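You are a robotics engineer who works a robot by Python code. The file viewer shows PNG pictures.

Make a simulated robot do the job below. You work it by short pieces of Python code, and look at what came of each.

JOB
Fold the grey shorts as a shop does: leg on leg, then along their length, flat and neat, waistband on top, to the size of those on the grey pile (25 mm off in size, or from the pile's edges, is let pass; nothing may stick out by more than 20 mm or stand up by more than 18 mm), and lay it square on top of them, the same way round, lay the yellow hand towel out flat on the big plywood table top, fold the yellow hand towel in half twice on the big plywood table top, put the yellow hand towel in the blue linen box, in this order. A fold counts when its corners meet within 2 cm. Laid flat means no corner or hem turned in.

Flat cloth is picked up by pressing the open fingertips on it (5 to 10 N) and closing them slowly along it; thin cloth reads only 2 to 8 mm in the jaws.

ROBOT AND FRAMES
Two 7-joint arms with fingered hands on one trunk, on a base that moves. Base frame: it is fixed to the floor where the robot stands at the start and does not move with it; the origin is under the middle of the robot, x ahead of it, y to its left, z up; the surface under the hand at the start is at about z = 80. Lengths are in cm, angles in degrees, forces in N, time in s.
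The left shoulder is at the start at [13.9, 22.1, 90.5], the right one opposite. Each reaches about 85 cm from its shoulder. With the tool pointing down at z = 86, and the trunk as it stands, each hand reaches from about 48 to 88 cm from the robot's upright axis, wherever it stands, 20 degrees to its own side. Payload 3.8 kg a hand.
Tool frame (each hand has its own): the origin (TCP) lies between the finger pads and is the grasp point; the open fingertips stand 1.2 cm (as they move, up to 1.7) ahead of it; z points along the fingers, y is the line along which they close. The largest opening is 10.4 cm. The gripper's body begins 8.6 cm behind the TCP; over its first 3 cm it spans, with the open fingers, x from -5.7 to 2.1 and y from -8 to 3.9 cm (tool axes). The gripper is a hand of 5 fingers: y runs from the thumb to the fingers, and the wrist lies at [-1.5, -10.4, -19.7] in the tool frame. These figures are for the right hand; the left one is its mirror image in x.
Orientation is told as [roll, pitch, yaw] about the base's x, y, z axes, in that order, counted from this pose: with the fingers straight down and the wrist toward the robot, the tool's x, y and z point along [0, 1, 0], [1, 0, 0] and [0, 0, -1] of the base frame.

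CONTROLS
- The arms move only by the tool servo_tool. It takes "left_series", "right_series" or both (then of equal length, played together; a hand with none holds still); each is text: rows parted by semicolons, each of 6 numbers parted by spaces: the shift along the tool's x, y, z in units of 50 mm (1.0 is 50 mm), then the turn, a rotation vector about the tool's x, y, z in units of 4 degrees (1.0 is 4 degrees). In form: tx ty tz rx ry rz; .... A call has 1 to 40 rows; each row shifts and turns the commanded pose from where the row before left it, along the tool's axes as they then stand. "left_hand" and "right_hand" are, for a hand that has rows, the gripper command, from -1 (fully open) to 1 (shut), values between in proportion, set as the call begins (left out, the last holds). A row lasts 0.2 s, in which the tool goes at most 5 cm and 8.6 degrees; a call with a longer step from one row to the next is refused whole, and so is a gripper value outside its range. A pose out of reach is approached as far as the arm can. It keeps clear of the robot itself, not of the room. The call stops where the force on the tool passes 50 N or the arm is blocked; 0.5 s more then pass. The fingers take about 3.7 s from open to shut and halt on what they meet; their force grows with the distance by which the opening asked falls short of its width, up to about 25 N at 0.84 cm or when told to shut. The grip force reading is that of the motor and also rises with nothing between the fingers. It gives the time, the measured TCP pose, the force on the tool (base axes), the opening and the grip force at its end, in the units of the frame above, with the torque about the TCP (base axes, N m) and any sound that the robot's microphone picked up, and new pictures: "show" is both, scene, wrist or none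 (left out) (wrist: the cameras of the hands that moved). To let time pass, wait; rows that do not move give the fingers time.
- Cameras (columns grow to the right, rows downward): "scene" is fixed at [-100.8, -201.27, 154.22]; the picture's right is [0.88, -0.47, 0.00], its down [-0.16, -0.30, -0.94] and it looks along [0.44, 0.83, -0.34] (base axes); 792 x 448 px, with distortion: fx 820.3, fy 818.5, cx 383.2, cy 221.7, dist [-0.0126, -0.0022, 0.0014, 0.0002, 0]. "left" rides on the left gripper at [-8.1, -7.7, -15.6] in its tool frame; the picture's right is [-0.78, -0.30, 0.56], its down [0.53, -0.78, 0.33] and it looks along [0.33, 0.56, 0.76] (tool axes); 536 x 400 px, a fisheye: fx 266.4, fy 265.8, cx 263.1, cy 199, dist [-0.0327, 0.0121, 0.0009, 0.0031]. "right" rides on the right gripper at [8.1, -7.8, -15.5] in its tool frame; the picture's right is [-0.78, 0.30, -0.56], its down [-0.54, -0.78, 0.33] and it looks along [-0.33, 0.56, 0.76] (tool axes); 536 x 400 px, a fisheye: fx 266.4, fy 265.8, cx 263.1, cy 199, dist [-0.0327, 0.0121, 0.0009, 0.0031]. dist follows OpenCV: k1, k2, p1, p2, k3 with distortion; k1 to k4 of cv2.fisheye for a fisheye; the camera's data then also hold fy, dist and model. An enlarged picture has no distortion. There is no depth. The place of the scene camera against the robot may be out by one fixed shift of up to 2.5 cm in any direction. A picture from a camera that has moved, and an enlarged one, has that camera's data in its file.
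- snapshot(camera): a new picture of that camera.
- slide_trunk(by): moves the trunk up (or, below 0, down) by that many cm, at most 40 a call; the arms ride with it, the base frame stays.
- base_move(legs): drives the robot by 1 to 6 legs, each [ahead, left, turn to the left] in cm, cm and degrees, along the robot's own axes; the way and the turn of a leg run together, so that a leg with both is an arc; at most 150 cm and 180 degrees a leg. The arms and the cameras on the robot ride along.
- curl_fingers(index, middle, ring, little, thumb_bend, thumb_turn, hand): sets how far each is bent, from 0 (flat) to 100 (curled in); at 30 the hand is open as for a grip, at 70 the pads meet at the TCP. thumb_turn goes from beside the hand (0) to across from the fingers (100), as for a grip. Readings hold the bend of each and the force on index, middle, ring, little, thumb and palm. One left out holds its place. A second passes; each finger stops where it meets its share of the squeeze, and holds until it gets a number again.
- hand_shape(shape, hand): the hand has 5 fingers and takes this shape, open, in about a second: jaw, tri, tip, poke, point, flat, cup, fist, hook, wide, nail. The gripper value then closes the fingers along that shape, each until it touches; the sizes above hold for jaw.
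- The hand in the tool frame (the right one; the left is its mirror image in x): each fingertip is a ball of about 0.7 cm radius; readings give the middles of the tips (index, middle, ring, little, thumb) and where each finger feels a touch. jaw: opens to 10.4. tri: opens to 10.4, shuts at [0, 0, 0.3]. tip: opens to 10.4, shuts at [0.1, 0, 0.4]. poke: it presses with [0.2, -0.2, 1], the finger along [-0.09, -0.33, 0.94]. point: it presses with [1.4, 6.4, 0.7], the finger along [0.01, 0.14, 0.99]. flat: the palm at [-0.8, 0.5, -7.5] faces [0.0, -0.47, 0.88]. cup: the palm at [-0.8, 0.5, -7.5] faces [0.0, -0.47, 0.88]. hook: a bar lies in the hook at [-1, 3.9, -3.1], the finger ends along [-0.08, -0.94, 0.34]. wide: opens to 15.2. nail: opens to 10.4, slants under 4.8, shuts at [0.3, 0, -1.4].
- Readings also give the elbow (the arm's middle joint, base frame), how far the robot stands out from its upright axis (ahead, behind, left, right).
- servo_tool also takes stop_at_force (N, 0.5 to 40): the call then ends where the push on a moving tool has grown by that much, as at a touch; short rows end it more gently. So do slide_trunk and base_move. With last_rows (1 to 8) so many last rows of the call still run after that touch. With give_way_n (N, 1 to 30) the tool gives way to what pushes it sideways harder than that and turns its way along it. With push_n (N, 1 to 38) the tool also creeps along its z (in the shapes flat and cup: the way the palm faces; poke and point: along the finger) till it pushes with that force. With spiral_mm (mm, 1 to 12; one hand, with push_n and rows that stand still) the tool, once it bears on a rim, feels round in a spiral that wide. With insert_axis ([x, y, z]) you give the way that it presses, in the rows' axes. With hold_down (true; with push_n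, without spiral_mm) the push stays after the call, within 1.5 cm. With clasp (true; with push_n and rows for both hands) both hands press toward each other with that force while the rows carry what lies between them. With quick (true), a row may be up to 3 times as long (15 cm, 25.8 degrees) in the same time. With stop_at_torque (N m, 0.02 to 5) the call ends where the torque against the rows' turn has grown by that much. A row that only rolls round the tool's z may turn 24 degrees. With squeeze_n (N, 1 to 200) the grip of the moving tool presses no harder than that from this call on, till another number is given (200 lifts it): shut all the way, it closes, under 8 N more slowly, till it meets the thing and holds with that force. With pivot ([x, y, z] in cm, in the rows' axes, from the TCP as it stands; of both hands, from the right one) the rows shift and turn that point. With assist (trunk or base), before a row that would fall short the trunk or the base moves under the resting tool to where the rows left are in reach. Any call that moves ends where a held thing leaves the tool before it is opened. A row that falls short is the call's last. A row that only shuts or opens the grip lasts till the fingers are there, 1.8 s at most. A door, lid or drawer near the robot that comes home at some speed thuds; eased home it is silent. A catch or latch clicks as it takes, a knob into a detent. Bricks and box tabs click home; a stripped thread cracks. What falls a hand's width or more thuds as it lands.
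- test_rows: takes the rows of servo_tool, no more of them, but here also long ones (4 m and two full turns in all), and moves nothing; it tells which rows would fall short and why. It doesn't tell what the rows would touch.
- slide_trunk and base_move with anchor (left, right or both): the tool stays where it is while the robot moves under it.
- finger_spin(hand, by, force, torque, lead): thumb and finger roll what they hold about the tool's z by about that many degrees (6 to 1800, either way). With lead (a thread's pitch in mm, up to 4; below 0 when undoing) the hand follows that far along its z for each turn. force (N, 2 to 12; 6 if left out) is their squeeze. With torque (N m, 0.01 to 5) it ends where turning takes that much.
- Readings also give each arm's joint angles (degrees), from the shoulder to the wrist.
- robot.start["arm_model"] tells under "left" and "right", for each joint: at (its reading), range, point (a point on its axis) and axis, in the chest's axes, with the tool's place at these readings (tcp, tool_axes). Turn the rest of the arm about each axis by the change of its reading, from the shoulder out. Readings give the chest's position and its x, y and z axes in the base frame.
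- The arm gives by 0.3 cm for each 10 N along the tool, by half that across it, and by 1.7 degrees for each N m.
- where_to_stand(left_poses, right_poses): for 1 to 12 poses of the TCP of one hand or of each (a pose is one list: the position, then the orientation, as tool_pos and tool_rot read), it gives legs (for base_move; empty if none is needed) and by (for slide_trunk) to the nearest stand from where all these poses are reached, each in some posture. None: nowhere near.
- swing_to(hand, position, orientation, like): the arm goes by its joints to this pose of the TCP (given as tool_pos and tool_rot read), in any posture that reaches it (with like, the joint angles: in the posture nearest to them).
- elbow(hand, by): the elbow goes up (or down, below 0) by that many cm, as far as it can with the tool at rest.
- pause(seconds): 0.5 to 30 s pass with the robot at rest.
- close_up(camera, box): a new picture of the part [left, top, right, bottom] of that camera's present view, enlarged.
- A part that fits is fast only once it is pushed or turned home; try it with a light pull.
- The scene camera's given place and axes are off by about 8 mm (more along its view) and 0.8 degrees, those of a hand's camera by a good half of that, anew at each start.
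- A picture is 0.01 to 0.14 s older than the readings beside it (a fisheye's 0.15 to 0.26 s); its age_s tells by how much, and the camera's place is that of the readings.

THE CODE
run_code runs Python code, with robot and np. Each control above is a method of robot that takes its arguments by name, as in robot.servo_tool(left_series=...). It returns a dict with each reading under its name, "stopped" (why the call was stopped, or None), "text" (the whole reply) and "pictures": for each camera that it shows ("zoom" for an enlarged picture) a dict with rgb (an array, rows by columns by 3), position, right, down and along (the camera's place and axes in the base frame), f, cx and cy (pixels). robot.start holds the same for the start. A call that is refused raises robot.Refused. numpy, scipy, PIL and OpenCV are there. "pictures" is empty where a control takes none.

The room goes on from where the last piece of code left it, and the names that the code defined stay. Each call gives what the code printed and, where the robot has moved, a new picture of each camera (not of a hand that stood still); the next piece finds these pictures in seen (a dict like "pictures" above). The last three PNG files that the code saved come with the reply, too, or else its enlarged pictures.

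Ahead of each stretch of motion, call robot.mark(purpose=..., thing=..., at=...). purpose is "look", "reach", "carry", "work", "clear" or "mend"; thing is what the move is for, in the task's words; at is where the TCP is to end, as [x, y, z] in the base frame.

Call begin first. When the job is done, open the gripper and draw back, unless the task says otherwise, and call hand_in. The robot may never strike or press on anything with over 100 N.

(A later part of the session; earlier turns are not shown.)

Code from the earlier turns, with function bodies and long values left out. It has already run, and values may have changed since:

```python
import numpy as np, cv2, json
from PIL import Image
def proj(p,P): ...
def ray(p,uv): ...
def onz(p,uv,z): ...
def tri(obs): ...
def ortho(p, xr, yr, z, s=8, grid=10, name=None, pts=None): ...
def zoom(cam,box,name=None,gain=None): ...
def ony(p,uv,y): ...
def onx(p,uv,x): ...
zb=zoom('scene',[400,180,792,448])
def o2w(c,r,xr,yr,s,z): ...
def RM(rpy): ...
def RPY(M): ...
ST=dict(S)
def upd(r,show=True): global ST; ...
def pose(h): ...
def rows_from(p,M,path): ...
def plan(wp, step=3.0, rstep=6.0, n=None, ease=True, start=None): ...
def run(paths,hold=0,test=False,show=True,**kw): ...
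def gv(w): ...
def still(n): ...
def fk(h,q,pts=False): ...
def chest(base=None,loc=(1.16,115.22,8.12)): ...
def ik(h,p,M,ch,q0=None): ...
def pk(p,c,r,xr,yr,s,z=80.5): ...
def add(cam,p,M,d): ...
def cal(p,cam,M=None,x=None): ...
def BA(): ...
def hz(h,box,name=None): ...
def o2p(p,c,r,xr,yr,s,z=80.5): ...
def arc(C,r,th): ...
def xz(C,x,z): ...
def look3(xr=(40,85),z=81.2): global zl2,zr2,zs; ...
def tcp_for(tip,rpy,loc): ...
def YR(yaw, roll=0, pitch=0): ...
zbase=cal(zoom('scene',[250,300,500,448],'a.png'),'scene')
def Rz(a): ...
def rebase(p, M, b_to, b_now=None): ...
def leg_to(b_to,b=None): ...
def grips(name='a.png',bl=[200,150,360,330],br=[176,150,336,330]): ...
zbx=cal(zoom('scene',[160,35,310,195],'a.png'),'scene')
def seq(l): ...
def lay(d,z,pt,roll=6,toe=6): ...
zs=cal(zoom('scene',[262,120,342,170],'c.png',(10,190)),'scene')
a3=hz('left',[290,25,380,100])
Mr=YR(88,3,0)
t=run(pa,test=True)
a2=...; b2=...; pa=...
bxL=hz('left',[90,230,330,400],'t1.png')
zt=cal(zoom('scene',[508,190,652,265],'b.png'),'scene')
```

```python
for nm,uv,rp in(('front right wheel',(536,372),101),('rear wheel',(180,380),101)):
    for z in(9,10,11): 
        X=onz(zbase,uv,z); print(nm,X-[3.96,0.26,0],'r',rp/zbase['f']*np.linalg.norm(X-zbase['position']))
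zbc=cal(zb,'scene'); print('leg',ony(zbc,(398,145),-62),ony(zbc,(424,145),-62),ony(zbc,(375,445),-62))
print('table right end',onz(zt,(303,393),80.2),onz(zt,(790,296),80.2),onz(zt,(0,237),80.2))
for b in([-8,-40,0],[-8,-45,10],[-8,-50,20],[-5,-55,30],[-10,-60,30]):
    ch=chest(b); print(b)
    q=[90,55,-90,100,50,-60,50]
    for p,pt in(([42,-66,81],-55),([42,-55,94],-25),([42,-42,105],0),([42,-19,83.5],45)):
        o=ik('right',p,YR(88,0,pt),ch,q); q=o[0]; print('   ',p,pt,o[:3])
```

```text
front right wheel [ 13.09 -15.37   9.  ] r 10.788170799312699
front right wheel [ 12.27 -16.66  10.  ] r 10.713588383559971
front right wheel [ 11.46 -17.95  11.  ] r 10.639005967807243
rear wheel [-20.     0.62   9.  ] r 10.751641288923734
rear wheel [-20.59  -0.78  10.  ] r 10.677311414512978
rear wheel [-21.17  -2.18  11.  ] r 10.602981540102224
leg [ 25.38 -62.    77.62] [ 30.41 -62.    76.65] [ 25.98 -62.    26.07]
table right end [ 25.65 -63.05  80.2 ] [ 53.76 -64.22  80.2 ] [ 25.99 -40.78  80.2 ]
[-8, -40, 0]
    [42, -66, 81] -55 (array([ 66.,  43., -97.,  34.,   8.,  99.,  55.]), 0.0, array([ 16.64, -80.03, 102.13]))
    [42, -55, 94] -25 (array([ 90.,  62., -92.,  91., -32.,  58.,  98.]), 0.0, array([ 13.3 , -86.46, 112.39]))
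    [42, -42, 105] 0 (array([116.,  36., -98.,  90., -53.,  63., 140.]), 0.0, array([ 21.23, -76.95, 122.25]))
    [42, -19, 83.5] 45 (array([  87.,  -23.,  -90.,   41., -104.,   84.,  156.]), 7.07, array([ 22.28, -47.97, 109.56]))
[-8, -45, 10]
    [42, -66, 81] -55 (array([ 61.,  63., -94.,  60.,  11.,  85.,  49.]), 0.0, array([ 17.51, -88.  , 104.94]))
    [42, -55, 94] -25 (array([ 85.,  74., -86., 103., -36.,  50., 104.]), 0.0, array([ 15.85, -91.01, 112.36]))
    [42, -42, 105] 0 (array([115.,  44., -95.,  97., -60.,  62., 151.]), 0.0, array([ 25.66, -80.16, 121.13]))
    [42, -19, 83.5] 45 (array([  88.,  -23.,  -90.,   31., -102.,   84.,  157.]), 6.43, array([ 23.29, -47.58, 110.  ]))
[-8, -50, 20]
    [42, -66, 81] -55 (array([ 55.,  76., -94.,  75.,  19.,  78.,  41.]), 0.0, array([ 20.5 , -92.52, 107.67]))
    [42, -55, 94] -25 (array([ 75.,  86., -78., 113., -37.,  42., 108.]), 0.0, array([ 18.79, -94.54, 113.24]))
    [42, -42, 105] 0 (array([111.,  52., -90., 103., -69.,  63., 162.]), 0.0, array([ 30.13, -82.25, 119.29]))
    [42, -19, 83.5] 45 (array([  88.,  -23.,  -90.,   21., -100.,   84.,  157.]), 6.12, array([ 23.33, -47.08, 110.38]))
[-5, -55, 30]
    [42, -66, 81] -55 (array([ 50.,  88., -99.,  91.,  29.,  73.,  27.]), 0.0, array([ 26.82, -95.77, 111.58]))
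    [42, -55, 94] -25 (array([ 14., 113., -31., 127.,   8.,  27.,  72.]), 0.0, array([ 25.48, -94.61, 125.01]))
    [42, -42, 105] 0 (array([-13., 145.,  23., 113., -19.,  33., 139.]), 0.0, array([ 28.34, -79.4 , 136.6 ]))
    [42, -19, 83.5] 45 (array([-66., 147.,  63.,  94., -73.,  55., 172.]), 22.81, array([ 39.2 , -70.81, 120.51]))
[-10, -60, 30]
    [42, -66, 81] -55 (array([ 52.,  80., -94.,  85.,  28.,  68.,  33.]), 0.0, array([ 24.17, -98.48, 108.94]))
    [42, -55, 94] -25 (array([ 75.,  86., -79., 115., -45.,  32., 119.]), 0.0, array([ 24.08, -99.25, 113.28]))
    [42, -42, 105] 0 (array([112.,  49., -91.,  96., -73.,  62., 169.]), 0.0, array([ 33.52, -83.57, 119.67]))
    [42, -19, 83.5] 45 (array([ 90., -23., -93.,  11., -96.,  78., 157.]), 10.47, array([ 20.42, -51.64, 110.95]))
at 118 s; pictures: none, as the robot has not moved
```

```python
B3=[-13,-43,0]
lg=leg_to(B3); print(lg)
def sweep(lg,pts,b=None,n=6):
    b=ST['robot x, y, heading'] if b is None else b
    for s in np.linspace(0,1,n+1):
        t=np.radians(lg[2])*s+1e-9; V=np.array([[np.sin(t),-(1-np.cos(t))],[1-np.cos(t),np.sin(t)]])/t
        D=Rz(b[2])[:2,:2]@V@(np.array(lg[:2])*s)+b[:2]; A=Rz(b[2]+lg[2]*s)[:2,:2]
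        print(round(s,2),D,[tuple(np.round(D+A@p)) for p in pts])
sweep(lg,[(18,-10),(18,10),(-22,10),(-22,-10),(46,4),(46,-15)])
MA=YR(-5,-4); MD=YR(5,4)
PA=np.array([32.3,-38.8,81.5]); PD=np.array([31.8,-58.2,81.3])
tl=rebase(PA+[1,1,12],MA,B3); tr=rebase(PD+[1,-1,12],MD,B3); print(tl[0],tr[0])
pa=plan({'left':[tl],'right':[tr]},step=2.5)
t=run(pa,test=True)
```

```text
[-39.2, -11.6, -85.9]
0.0 [  5.95 -11.  ] [(np.float64(17.0), np.float64(6.0)), (np.float64(-3.0), np.float64(8.0)), (np.float64(-6.0), np.float64(-32.0)), (np.float64(14.0), np.float64(-34.0)), (np.float64(5.0), np.float64(35.0)), (np.float64(24.0), np.float64(34.0))]
0.17 [  6.57 -17.77] [(np.float64(22.0), np.float64(-4.0)), (np.float64(3.0), np.float64(2.0)), (np.float64(-10.0), np.float64(-35.0)), (np.float64(9.0), np.float64(-42.0)), (np.float64(17.0), np.float64(27.0)), (np.float64(35.0), np.float64(21.0))]
0.33 [  5.5  -24.48] [(np.float64(24.0), np.float64(-15.0)), (np.float64(7.0), np.float64(-4.0)), (np.float64(-15.0), np.float64(-38.0)), (np.float64(2.0), np.float64(-48.0)), (np.float64(27.0), np.float64(16.0)), (np.float64(43.0), np.float64(6.0))]
0.5 [  2.8  -30.71] [(np.float64(23.0), np.float64(-26.0)), (np.float64(9.0), np.float64(-11.0)), (np.float64(-20.0), np.float64(-38.0)), (np.float64(-6.0), np.float64(-53.0)), (np.float64(34.0), np.float64(4.0)), (np.float64(47.0), np.float64(-10.0))]
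0.67 [ -1.36 -36.09] [(np.float64(19.0), np.float64(-36.0)), (np.float64(10.0), np.float64(-19.0)), (np.float64(-25.0), np.float64(-38.0)), (np.float64(-16.0), np.float64(-55.0)), (np.float64(37.0), np.float64(-11.0)), (np.float64(46.0), np.float64(-27.0))]
0.83 [ -6.72 -40.27] [(np.float64(13.0), np.float64(-46.0)), (np.float64(8.0), np.float64(-26.0)), (np.float64(-31.0), np.float64(-36.0)), (np.float64(-26.0), np.float64(-55.0)), (np.float64(37.0), np.float64(-25.0)), (np.float64(42.0), np.float64(-43.0))]
1.0 [-12.95 -42.99] [(np.float64(5.0), np.float64(-53.0)), (np.float64(5.0), np.float64(-33.0)), (np.float64(-35.0), np.float64(-33.0)), (np.float64(-35.0), np.float64(-53.0)), (np.float64(33.0), np.float64(-39.0)), (np.float64(33.0), np.float64(-58.0))]
[ 4.07 35.55 93.5 ] [25.38 33.52 93.3 ]
every row is in reach
left fingertips at the last pose, as now bent (base frame): [[5.0, 36.8, 93.1], [3.4, 37.2, 93.0], [1.7, 37.4, 93.3], [0.2, 37.9, 94.4], [4.0, 34.0, 93.2]]
right fingertips at the last pose, as now bent (base frame): [[24.8, 35.0, 92.9], [26.5, 35.1, 92.8], [28.2, 35.1, 93.1], [29.7, 35.3, 94.1], [25.5, 32.1, 93.0]]
at 118 s; pictures: scene
```

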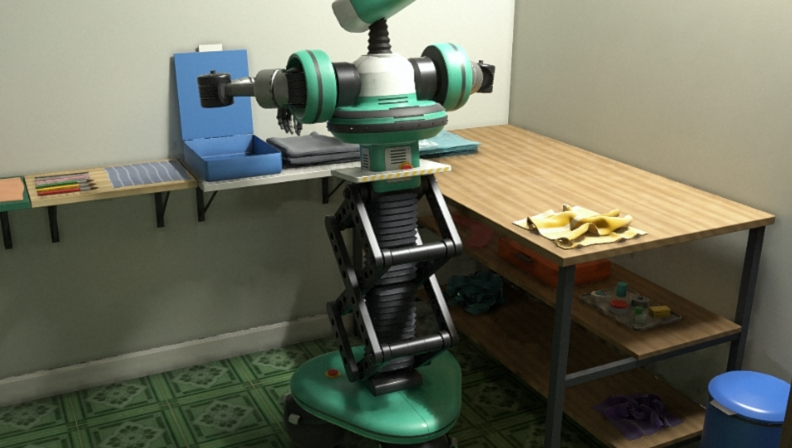

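```python
robot.mark(purpose='reach',thing='yellow hand towel',at=[31.8,-58.2,81.3])
r=run(pa,left_hand=gv(3.4),right_hand=gv(3.4),show=False)
Bm=[-1,-22,62]
legs=[leg_to(Bm),leg_to(B3,Bm)]; print(legs)
r=upd(robot.base_move(legs=legs))
a=hz('left',[215,130,500,400]); b=hz('right',[30,130,320,400])
ortho(a,(22,66),(-70,-26),80.6,12,name='t1.png',grid=5); ortho(b,(22,66),(-70,-26),80.6,12,name='t2.png',grid=5)
Image.fromarray(np.hstack([np.array(Image.open('t1.png')),np.array(Image.open('t2.png'))])).save('a.png')
Image.fromarray(np.hstack([a['rgb'],b['rgb']])).save('b.png')
zsh=cal(zoom('scene',[262,120,382,185],'c.png',(10,210)),'scene')
```

```text
[[-12.6, 3.7, -23.9], [-22.2, -12.4, -62.0]]
t 123.5 stopped: None
  left [32.72, -37.61, 93.44] [-3.9, -0.3, -5.2] F [-0.2, 0.0, 0.4] w 3.3 grip 0.0 ff [0.0, 0.0, 0.0, 0.0, 0.1, 0.0] 
     q [88.1, 44.6, -83.8, 125.7, 48.4, -81.0, 78.4] elb [14.09, -2.0, 111.4]
  right [32.18, -58.95, 93.27] [4.1, 0.0, 5.0] F [0.0, 0.1, 0.0] w 3.42 grip 0.1 ff [0.0, 0.0, 0.0, 0.1, 0.1, 0.0] 
     q [81.2, 68.5, -76.6, 132.6, 53.3, -70.6, 64.3] elb [4.5, -90.81, 111.79]
  base [-13.84, -42.91, -0.0] chest [-12.31, -42.48, 115.49] trunk [-22.7, 22.9]
at 123 s; pictures: scene, right, left, a.png, b.png, c.png
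```

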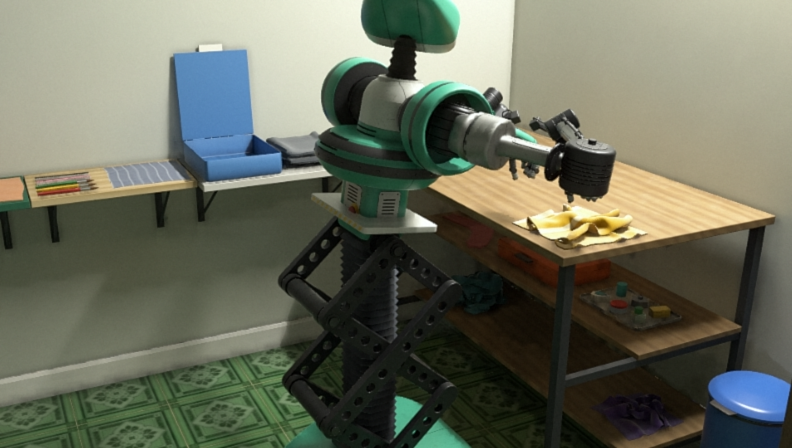

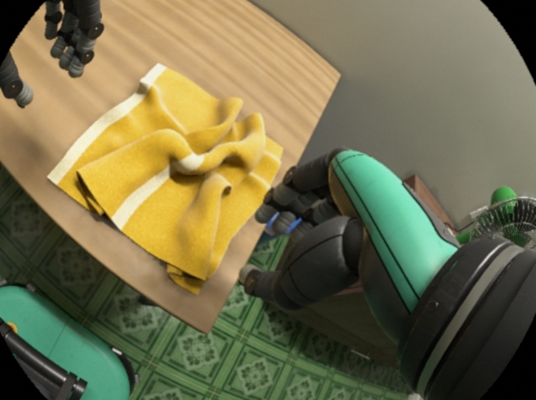

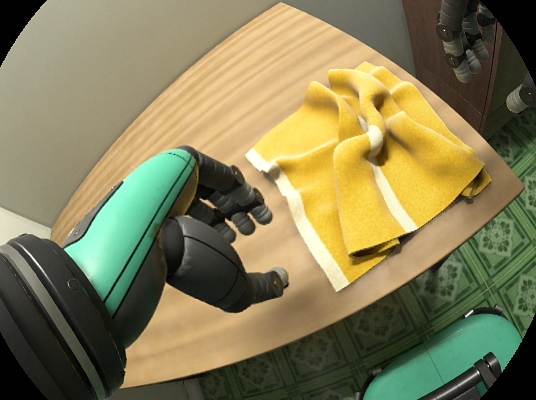

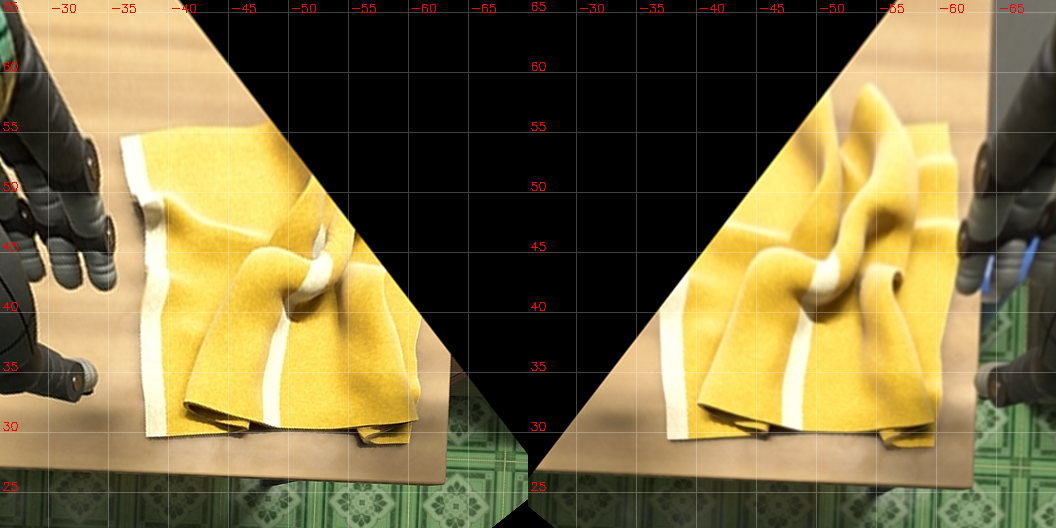

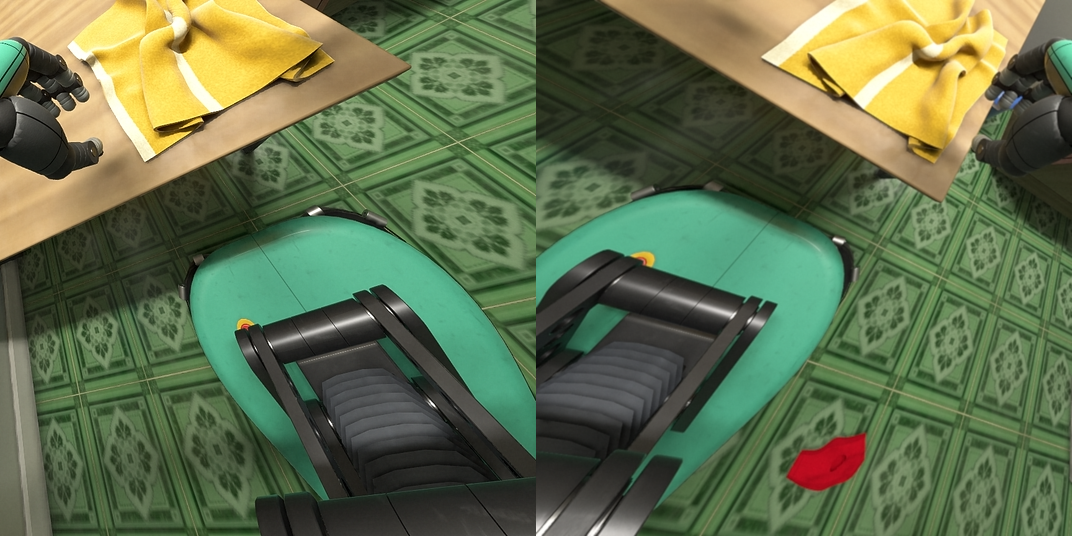

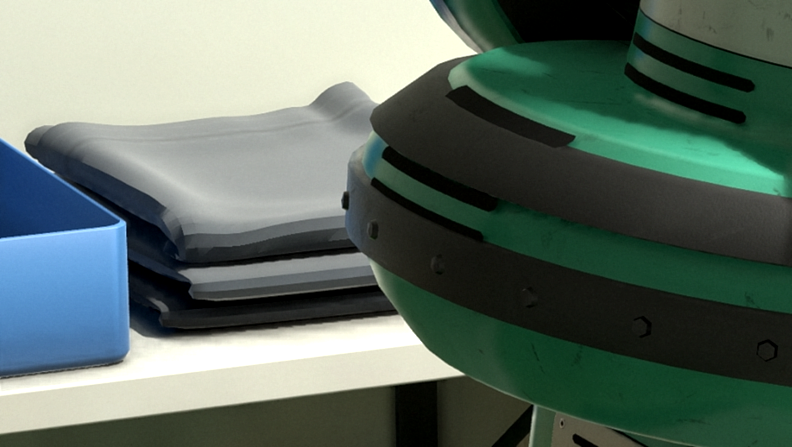

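```python
MB=YR(-5,-4); MC=YR(3,4)
PB=np.array([51.9,-39.2,81.9]); PC=np.array([52.6,-59.4,81.7])
robot.mark(purpose='reach',thing='yellow hand towel',at=[52.6,-59.4,81.5])
pa=plan({'left':[(PB+[-5,0.5,9],MB),(PB+[0,0,4],MB)],'right':[(PC+[-5,-0.3,9],MC),(PC+[0,0,4],MC)]},step=3)
pb=plan({'left':[(PB,MB)],'right':[(PC,MC)]},start={h:pa[h][-1] for h in pa},step=2)
t=run({h:pa[h]+pb[h] for h in pa},test=True)
if 'fall short' not in t['text']:
    r=run(pa)
    a=hz('left',[215,60,500,340]); b=hz('right',[30,60,320,340])
    pts=[pose(h)[0]+pose(h)[1]@np.array(t_) for h in('left','right') for t_ in [ST[h+'_fingertips'][i] for i in(0,1,2,4)]]
    ortho(a,(38,62),(-66,-30),80.7,15,name='t1.png',grid=5,pts=pts); ortho(b,(38,62),(-66,-30),80.7,15,name='t2.png',grid=5,pts=pts)
    Image.fromarray(np.hstack([np.array(Image.open('t1.png')),np.array(Image.open('t2.png'))])).save('a.png')
    zt2=cal(zoom('scene',[508,170,662,265],'b.png'),'scene')
```

```text
every row is in reach
left fingertips at the last pose, as now bent (base frame): [[54.1, -40.1, 81.6], [54.3, -38.4, 81.5], [54.4, -36.7, 81.8], [54.8, -35.2, 82.9], [49.3, -39.1, 81.7]]
right fingertips at the last pose, as now bent (base frame): [[54.9, -58.7, 81.4], [55.0, -60.4, 81.3], [55.2, -62.1, 81.6], [55.4, -63.7, 82.6], [50.0, -59.6, 81.4]]
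t 126.3 stopped: None
  left [51.87, -39.25, 85.95] [-3.9, 0.0, -4.8] F [-0.1, 0.0, 0.1] w 3.3 grip 0.1 ff [0.1, 0.0, 0.0, 0.1, 0.0, 0.1] 
     q [84.7, 22.6, -86.0, 73.7, 50.9, -59.0, 56.5] elb [18.89, -11.9, 108.71]
  right [52.54, -59.42, 85.76] [3.9, -0.1, 3.0] F [-0.3, 0.3, 0.1] w 3.42 grip 0.0 ff [0.0, 0.0, 0.0, 0.0, 0.0, 0.1] 
     q [79.3, 39.4, -78.1, 79.2, 54.2, -55.8, 44.2] elb [14.81, -81.0, 107.7]
  base [-13.84, -42.91, -0.0] chest [-12.4, -42.56, 115.45] trunk [-22.7, 22.9]
   ["left joints allow a turn about the tool's z of: [80.0, -70.0]", "right joints allow a turn about the tool's z of: [90.0, -70.0]"]
at 126 s; pictures: scene, right, left, t2.png, a.png, b.png
```

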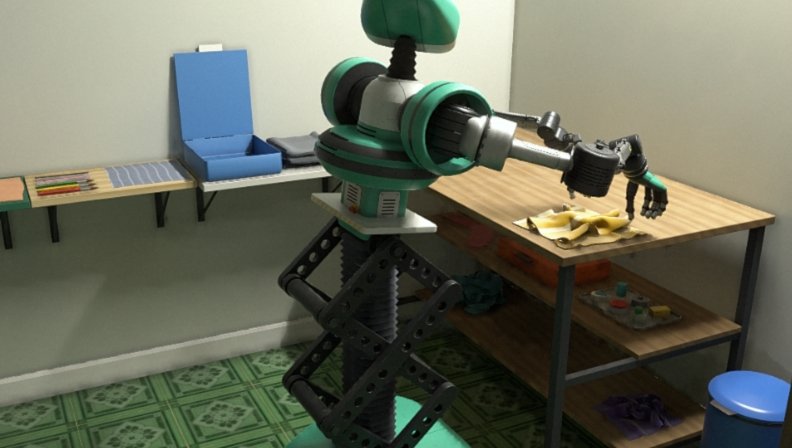

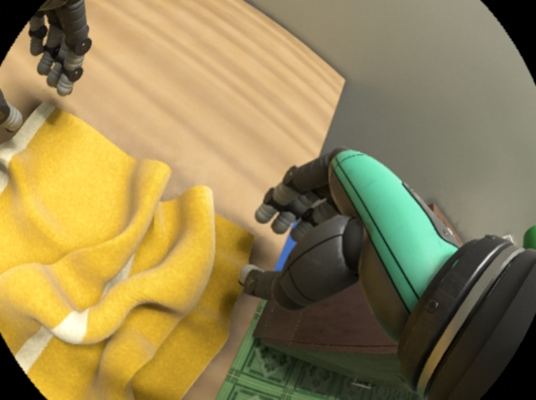

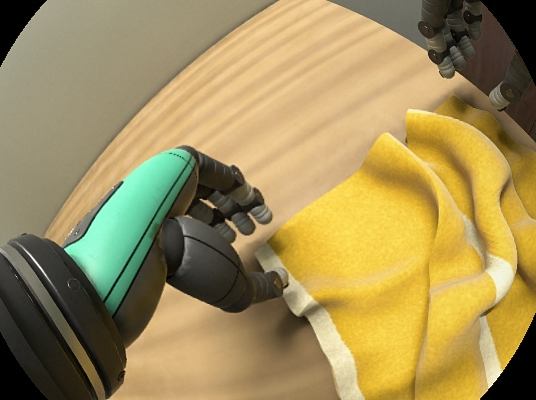

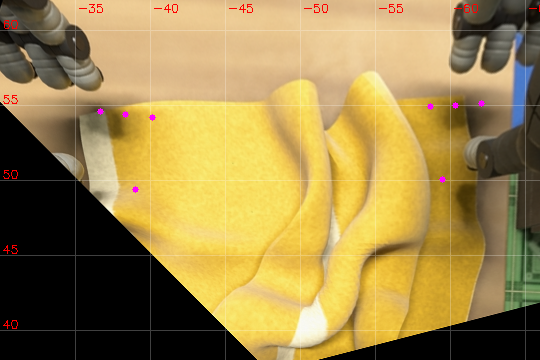

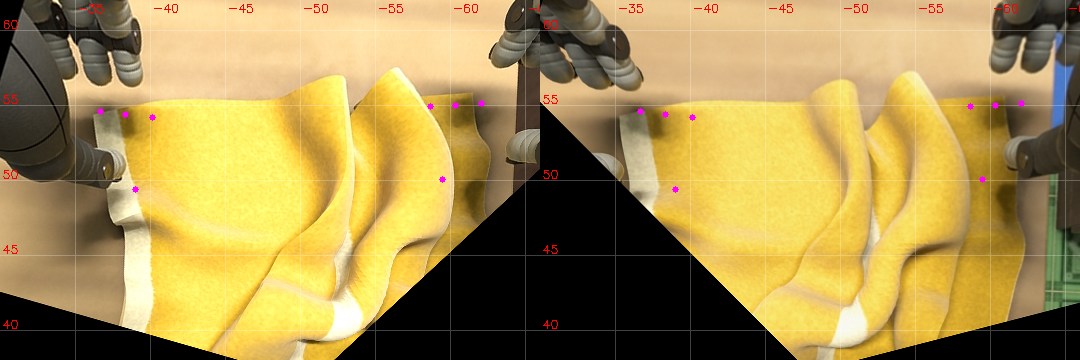

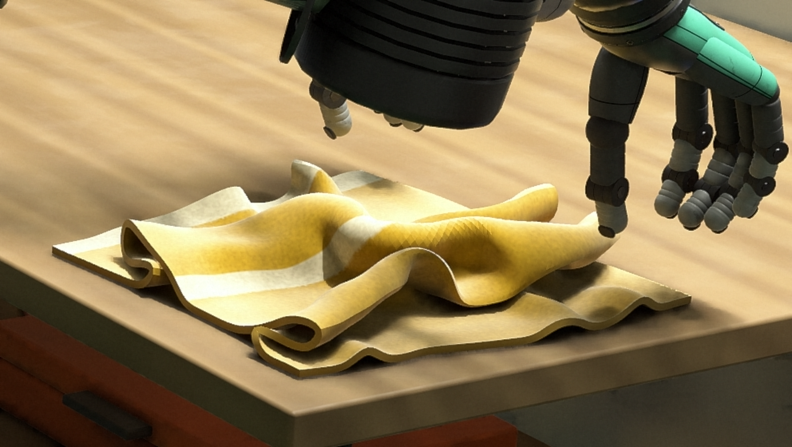

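```python
pa=plan({'left':[(PB+[0,-0.2,0.1],MB)],'right':[(PC+[-0.1,0.2,0],MC)]},step=1.8)
r=run(pa,show=False)
r=upd(robot.servo_tool(left_series=still(5),right_series=still(5),push_n=7))
r=upd(robot.servo_tool(left_series=still(4),right_series=still(4),left_hand=1,right_hand=1,push_n=7))
print(r['left_fingertips'],r['right_fingertips'])
grips(); zt2=cal(zoom('scene',[508,170,662,265],'b.png'),'scene')
```

```text
t 129.6 stopped: None
  left [51.81, -39.46, 81.95] [-3.9, -0.1, -5.3] F [-0.4, 1.0, 6.6] w 3.42 grip 0.1 ff [0.0, 0.0, 0.0, 0.0, 0.1, 0.0] 
     q [81.0, 20.8, -86.9, 70.1, 48.0, -54.9, 56.7] elb [18.69, -12.8, 106.78]
  right [52.49, -59.25, 81.5] [4.0, -0.3, 3.0] F [-0.3, -0.1, 7.2] w 3.21 grip 0.0 ff [0.1, 0.0, 0.0, 0.0, 0.0, 0.0] 
     q [76.5, 37.8, -80.7, 75.8, 51.8, -50.6, 45.7] elb [14.89, -80.2, 106.29]
  base [-13.84, -42.91, -0.0] chest [-12.57, -42.54, 115.44] trunk [-22.7, 22.9]
   ["left joints allow a turn about the tool's z of: [70.0, -70.0]", "right joints allow a turn about the tool's z of: [90.0, -70.0]"]
t 132.7 stopped: None
  left [51.81, -39.58, 82.0] [-4.0, -0.1, -5.3] F [-0.5, -0.4, 8.0] w 0.0 grip 25.6 ff [0.0, 0.0, 0.0, 0.0, 0.0, 0.1] 
     q [80.9, 20.8, -86.8, 70.2, 48.0, -54.9, 56.7] elb [18.69, -12.8, 106.78]
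  right [52.48, -59.25, 81.47] [4.0, -0.4, 2.9] F [1.0, -0.5, 7.0] w 0.0 grip 24.3 ff [0.0, 0.1, 0.0, 0.1, 0.1, 0.0] 
     q [76.4, 37.8, -80.6, 75.9, 51.6, -50.6, 45.9] elb [14.8, -80.31, 106.2]
  base [-13.84, -42.92, -0.0] chest [-12.57, -42.56, 115.43] trunk [-22.7, 22.9]
   ["left joints allow a turn about the tool's z of: [70.0, -70.0]", "right joints allow a turn about the tool's z of: [90.0, -70.0]"]
[[-0.45, 0.47, 0.53], [0.95, 0.56, 0.47], [2.74, -0.1, 0.0], [4.3, 0.2, -1.24], [0.0, -1.1, 0.45]] [[0.66, 0.29, 0.37], [-1.12, 0.17, 0.28], [-2.8, 0.0, 0.12], [-4.17, 0.15, -1.26], [-0.07, -0.97, 0.3]]
at 133 s; pictures: scene, right, left, a.png, b.png
```

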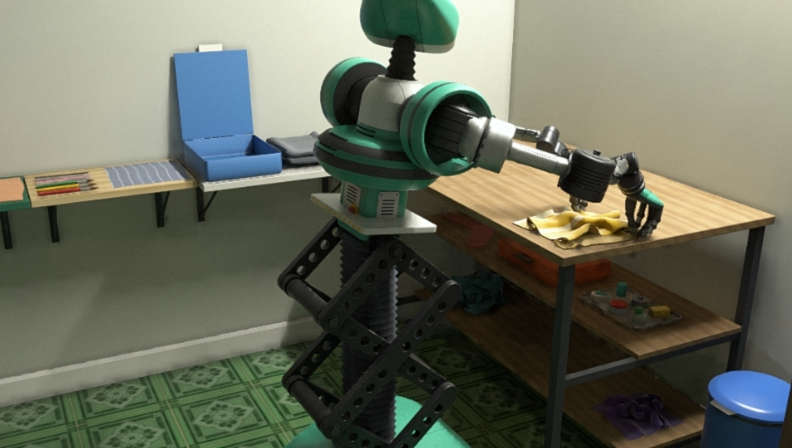

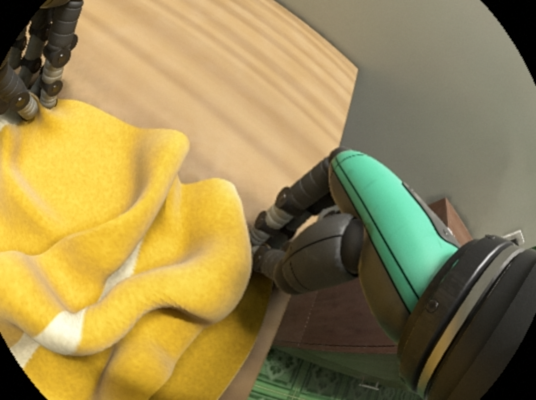

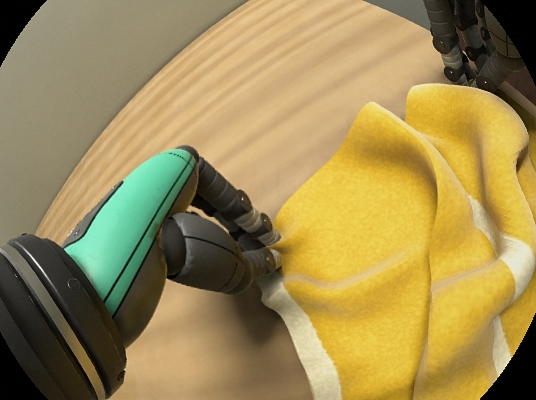

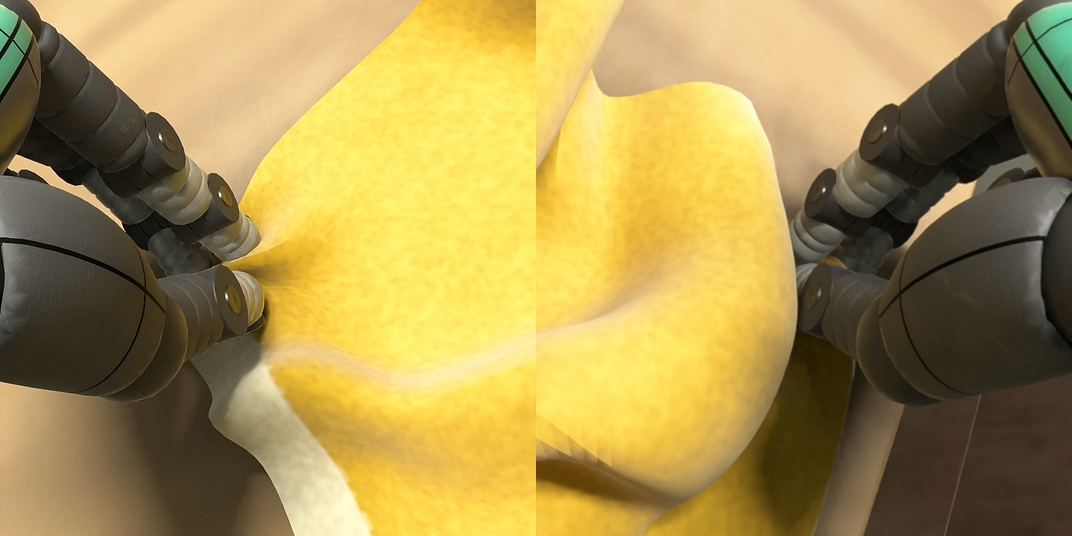

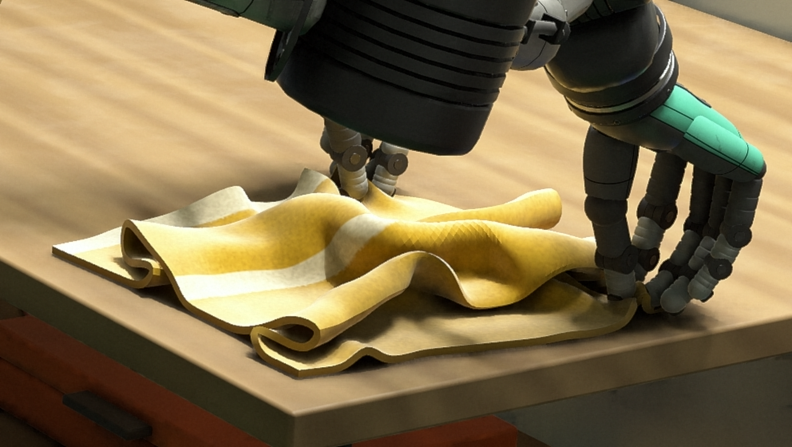

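```python
robot.mark(purpose='work',thing='yellow hand towel',at=[42,-55,110])
M0=YR(0,0,0)
pa=plan({'left':[([51,-37,87],MB),([46,-26,99],M0),([41,-17,110.3],M0)],'right':[([51.7,-59,86.5],MC),([46,-57,98.5],M0),([41,-55,109.8],M0)]},step=2.6)
t=run(pa,test=True)
if 'fall short' not in t['text']:
    r=run(pa,hold=2)
    zt2=cal(zoom('scene',[440,70,680,265],'b.png'),'scene')
```

```text
every row is in reach
left fingertips at the last pose, as now bent (base frame): [[41.5, -17.4, 109.3], [41.5, -15.9, 109.4], [40.9, -14.1, 109.8], [41.2, -12.6, 111.0], [39.9, -16.9, 109.4]]
right fingertips at the last pose, as now bent (base frame): [[41.5, -54.4, 108.9], [41.4, -56.2, 109.0], [41.2, -57.8, 109.2], [41.4, -59.2, 110.5], [40.2, -55.0, 109.0]]
t 136.9 stopped: None
  left [40.95, -16.93, 109.83] [-0.2, 0.1, 0.1] F [0.0, -1.9, -0.4] w 0.0 grip 25.4 ff [0.1, 0.0, 0.0, 0.0, 0.1, 0.0] 
     q [101.0, 62.6, -69.2, 106.4, 73.0, -84.9, 42.0] elb [7.3, 4.19, 116.89]
  right [41.17, -54.98, 109.36] [0.1, 0.4, 0.4] F [-0.1, 2.3, -0.4] w 0.0 grip 25.0 ff [0.0, 0.0, 0.0, 0.0, 0.0, 0.1] 
     q [100.0, 42.9, -69.0, 104.8, 65.5, -92.3, 56.5] elb [14.71, -82.49, 116.91]
  base [-13.84, -42.92, -0.0] chest [-12.42, -42.57, 115.54] trunk [-22.7, 22.9]
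   ["left joints allow a turn about the tool's z of: [120.0, -130.0]", "right joints allow a turn about the tool's z of: [120.0, -130.0]"]
at 137 s; pictures: scene, right, left, b.png
```

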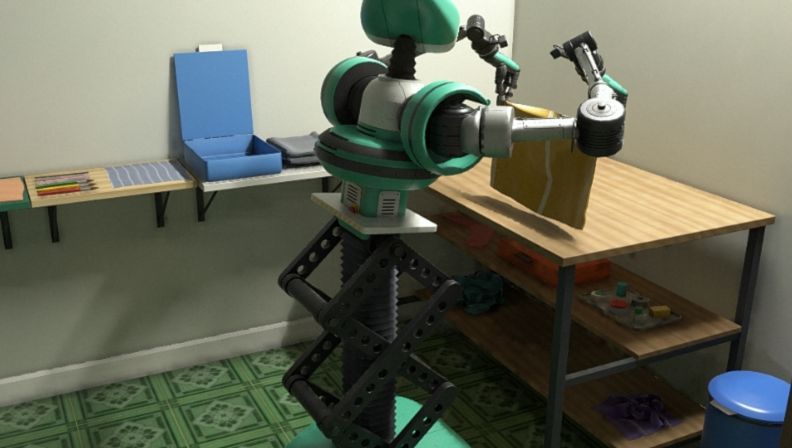

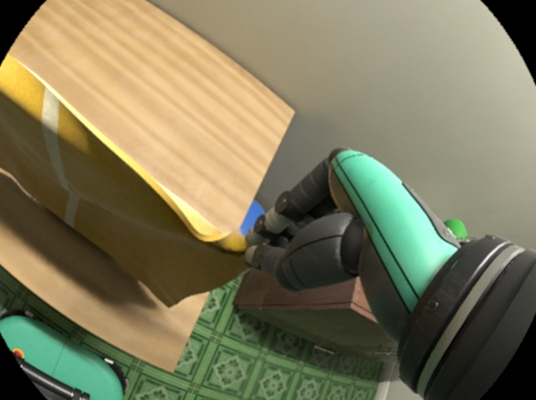

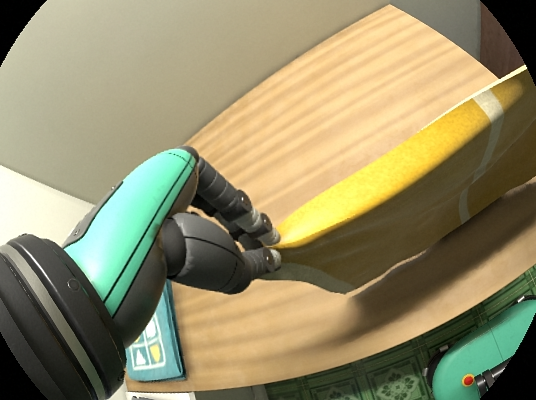

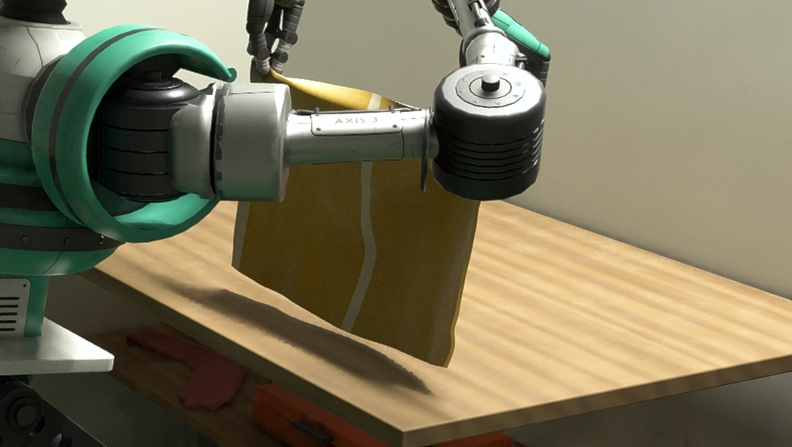

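```python
def two(x,z,yl=-17.2,yr=-54.8,pt=0,an=0):
    return {'left':(np.array([x,yl,z+0.25]),YR(an,0,pt)),'right':(np.array([x,yr,z-0.25]),YR(an,0,pt))}
pa=plan(seq([two(32.5,108.5)]),step=2.0)
pb=plan(seq([two(35.5,105),two(47,95),two(57,85.5),two(60.3,83.0)]),step=2.2,start={h:pa[h][-1] for h in pa})
pc={h:pa[h]+[pa[h][-1]]+pb[h] for h in pa}
t=run(pc,test=True)
if 'fall short' not in t['text']:
    r=run(pc,hold=1)
    zt2=cal(zoom('scene',[440,150,700,265],'b.png'),'scene')
    a=hz('left',[215,60,536,400]); b=hz('right',[0,60,320,400])
    ortho(a,(24,70),(-66,-8),80.7,9,name='t1.png',grid=5); ortho(b,(24,70),(-66,-8),80.7,9,name='t2.png',grid=5)
    Image.fromarray(np.hstack([np.array(Image.open('t1.png')),np.array(Image.open('t2.png'))])).save('a.png')
```

```text
every row is in reach
left fingertips at the last pose, as now bent (base frame): [[60.9, -17.6, 82.7], [60.9, -16.1, 82.8], [60.3, -14.3, 83.2], [60.6, -12.8, 84.4], [59.4, -17.0, 82.8]]
right fingertips at the last pose, as now bent (base frame): [[60.6, -54.3, 82.3], [60.5, -56.0, 82.3], [60.3, -57.7, 82.6], [60.5, -59.1, 83.9], [59.4, -54.9, 82.4]]
t 145.1 stopped: None
  left [60.36, -17.16, 83.21] [0.1, 0.2, 0.1] F [-0.4, -2.0, 0.1] w 0.0 grip 24.9 ff [0.0, 0.1, 0.1, 0.0, 0.0, 0.0] 
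     q [82.7, 27.4, -80.4, 43.6, 65.6, -46.9, 22.0] elb [18.01, -9.59, 108.18]
  right [60.24, -54.93, 82.69] [0.0, 0.0, -0.3] F [-0.4, 2.5, 0.2] w 0.0 grip 25.0 ff [0.0, 0.0, 0.1, 0.0, 0.1, 0.0] 
     q [82.2, 13.7, -80.1, 41.4, 54.2, -50.7, 36.4] elb [19.61, -68.69, 107.48]
  base [-13.84, -42.92, -0.0] chest [-12.38, -42.54, 115.44] trunk [-22.7, 22.9]
   ["left joints allow a turn about the tool's z of: [20.0, -50.0]", "right joints allow a turn about the tool's z of: [30.0, -30.0]"]
at 145 s; pictures: scene, right, left, t1.png, t2.png, a.png
```

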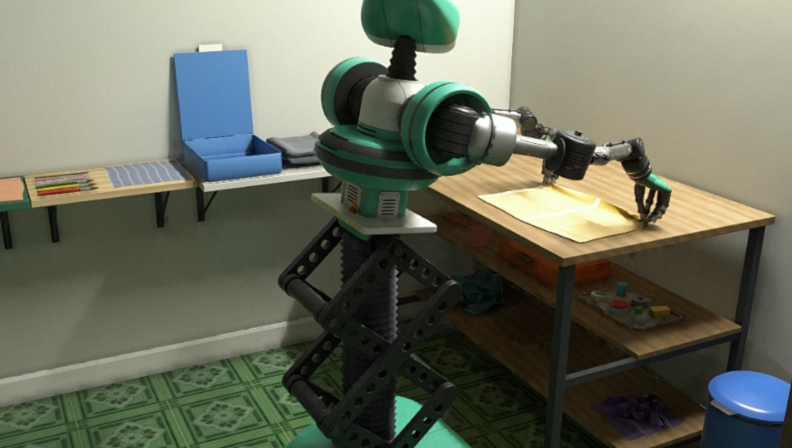

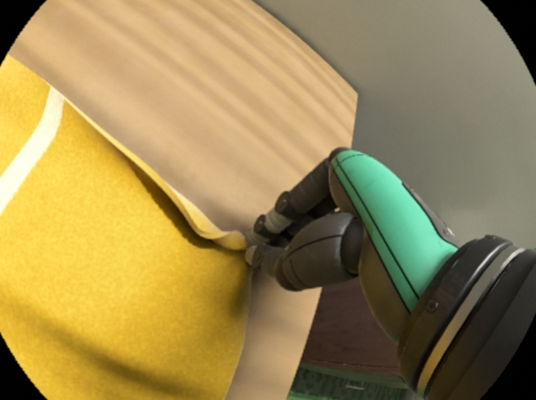

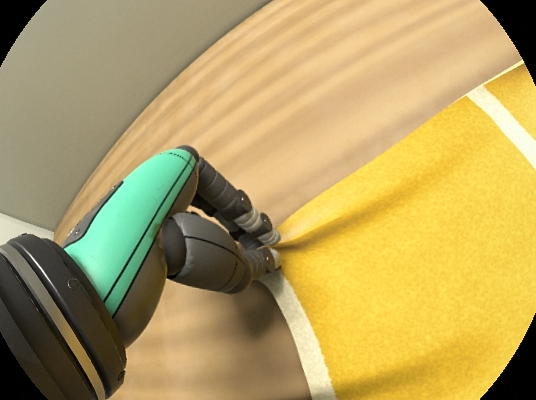

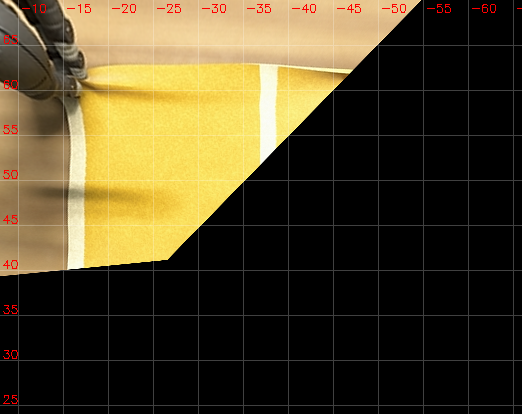

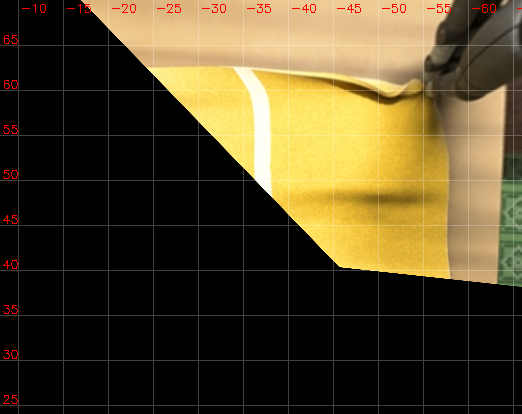

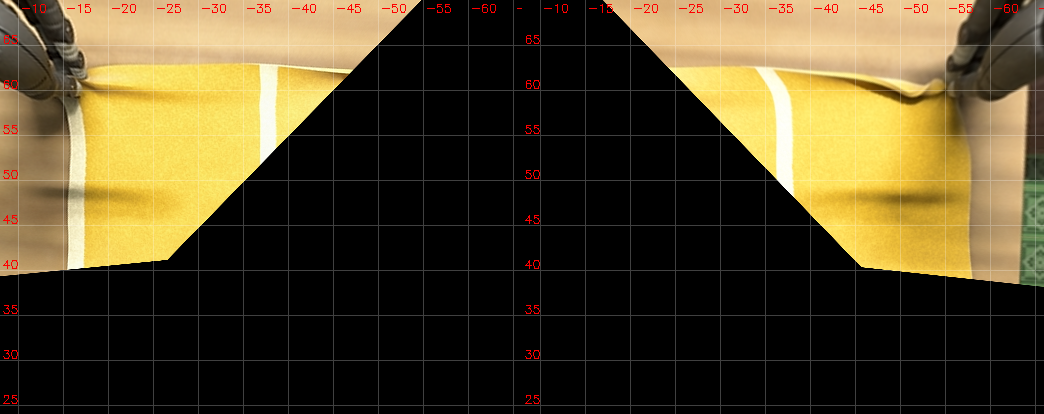

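```python
pa=plan(seq([two(60.8,81.9)]),n=3,ease=False)
r=run(pa,hold=2,push_n=2.5,show=False)
n=7; pl_,Ml_=pose('left'); pr_,Mr_=pose('right'); print(pl_,pr_)
pa={'left':[(pl_+[2.0*(i+1)/n,0,0],Ml_) for i in range(n)],'right':[(pr_+[2.0*(i+1)/n,0,0],Mr_) for i in range(n)]}
r=run(pa,hold=1,push_n=2.5,left_hand=gv(4),right_hand=gv(4))
robot.mark(purpose='clear',thing='yellow hand towel',at=[49,-55,91])
pa=plan(seq([two(62,86),two(56,91,-18,-55),two(48.5,92,-18.5,-55)]),step=2.6)
r=run(pa,hold=1)
def towel(xr=(24,70),yr=(-70,-8),z=80.7,s=9):
    global a,b,zt2
    zt2=cal(zoom('scene',[450,160,690,262],'b.png'),'scene')
    a=hz('left',[200,30,536,400]); b=hz('right',[0,30,336,400])
    ortho(a,xr,yr,z,s,name='t1.png',grid=5); ortho(b,xr,yr,z,s,name='t2.png',grid=5)
    Image.fromarray(np.hstack([np.array(Image.open('t1.png')),np.array(Image.open('t2.png'))])).save('a.png')
    ortho(zt2,xr,yr,z,12,name='c.png',grid=5)
towel()
```

```text
[ 60.72 -17.19  82.23] [ 60.8  -54.78  81.82]
t 148.4 stopped: None
  left [62.49, -17.19, 81.95] [0.0, -0.3, 0.1] F [-0.5, -0.1, 0.6] w 3.15 grip 3.1 ff [0.1, 0.0, 0.1, 0.1, 0.0, 0.0] 
     q [82.9, 15.2, -76.3, 20.9, 71.1, -42.8, 7.8] elb [19.71, -15.61, 108.1]
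  right [62.08, -54.84, 81.63] [-0.1, 0.0, 0.2] F [-1.1, 0.5, 2.8] w 3.84 grip 0.0 ff [0.0, 0.0, 0.0, 0.0, 0.0, 0.0] 
     q [83.0, 1.4, -76.4, 17.6, 59.4, -44.6, 22.4] elb [20.0, -62.5, 108.1]
  base [-13.84, -42.91, -0.0] chest [-12.45, -42.57, 115.45] trunk [-22.7, 22.9]
   ['right hand out of reach, approached as far as the arm can: row 6 (row 6: the arm is stretched; short by 0.3 cm and 0.0 degrees)', "left joints allow a turn about the tool's z of: [0.0, -20.0]", "right joints allow a turn about the tool's z of: [0.0, 0.0]"]
t 149.7 stopped: stopped in row 4 (left hand): the held thing left the tool; the commanded pose is now the measured one
  left [61.76, -17.23, 86.79] [0.0, 0.1, -0.3] F [-0.1, 0.1, 0.1] w 3.66 grip 0.1 ff [0.0, 0.0, 0.0, 0.0, 0.0, 0.0] 
     q [85.7, 24.2, -77.5, 38.0, 67.3, -49.9, 16.8] elb [18.8, -11.1, 109.69]
  right [62.04, -54.84, 86.18] [-0.2, 0.0, -0.3] F [-0.2, 0.3, 0.1] w 3.87 grip 0.1 ff [0.0, 0.1, 0.0, 0.0, 0.0, 0.0] 
     q [85.7, 8.6, -77.5, 32.0, 57.1, -51.9, 29.7] elb [20.3, -66.2, 109.4]
  base [-13.84, -42.92, -0.0] chest [-12.38, -42.57, 115.49] trunk [-22.8, 22.9]
   ["left joints allow a turn about the tool's z of: [20.0, -40.0]", "right joints allow a turn about the tool's z of: [20.0, -20.0]", 'stopped in row 4 (left hand): the held thing left the tool; the commanded pose is now the measured one']
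at 150 s; pictures: scene, right, left, t2.png, a.png, c.png
```

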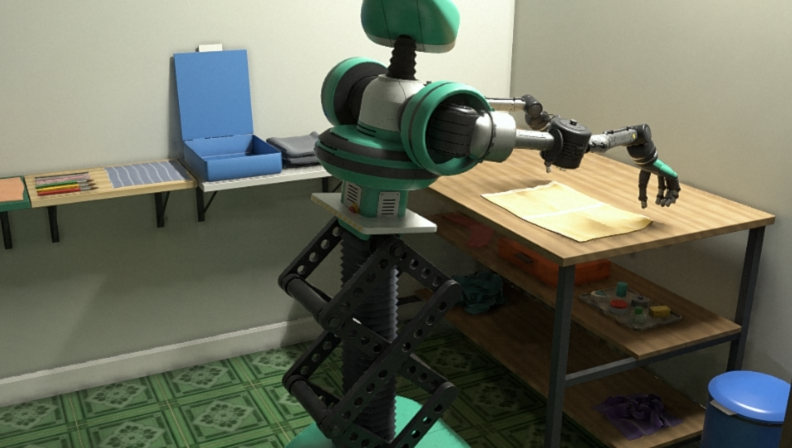

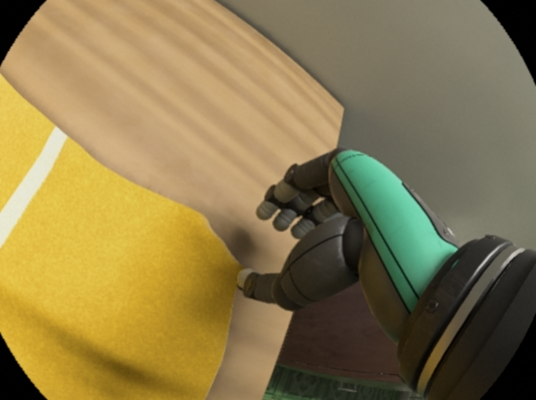

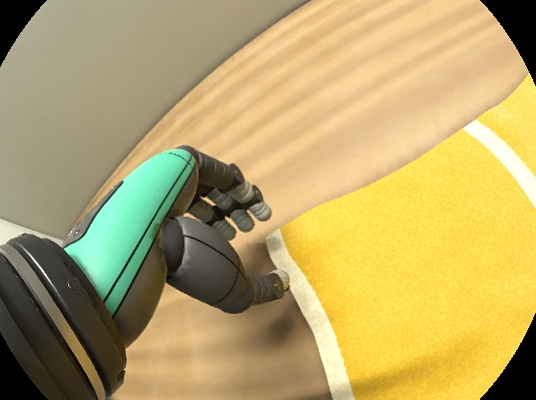

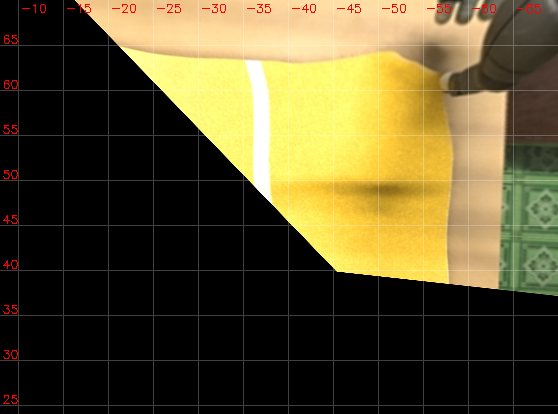

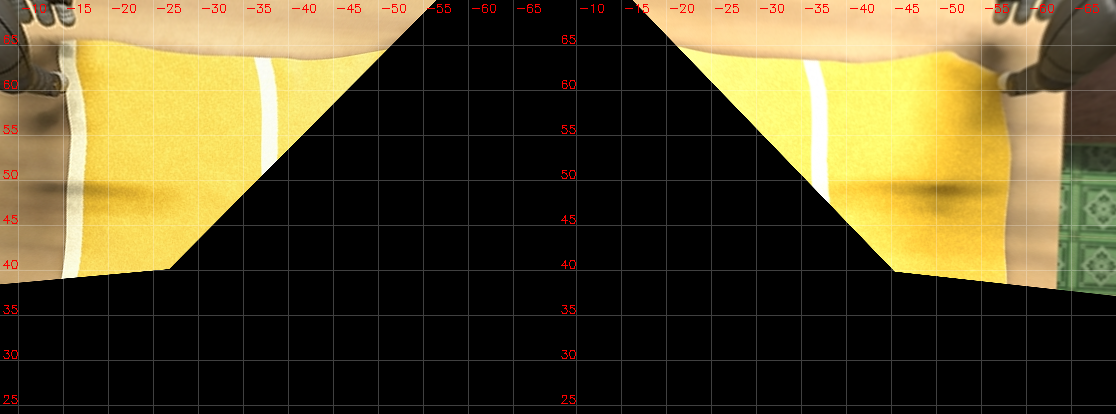

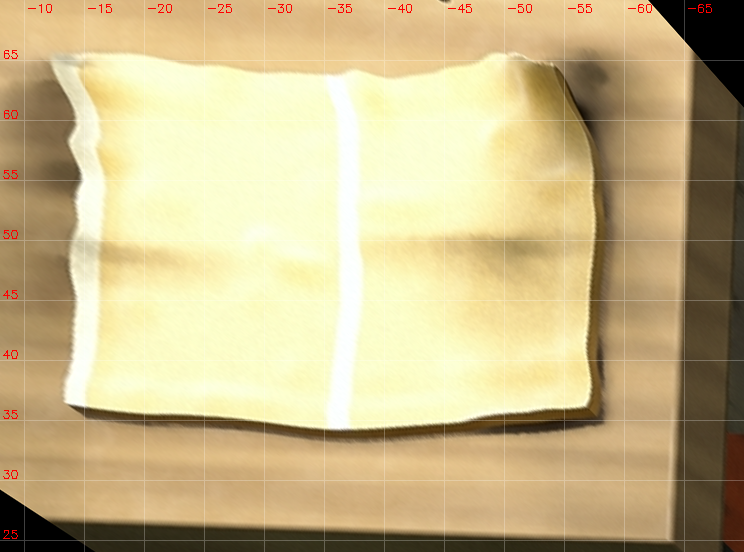

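```python
zc=cal(zoom('scene',[610,200,670,240],'a.png'),'scene')
b=hz('right',[170,180,270,320],'b.png')
zd=cal(zoom('scene',[520,165,580,205],'c.png'),'scene')
```

```text
at 150 s; pictures: a.png, b.png, c.png
```

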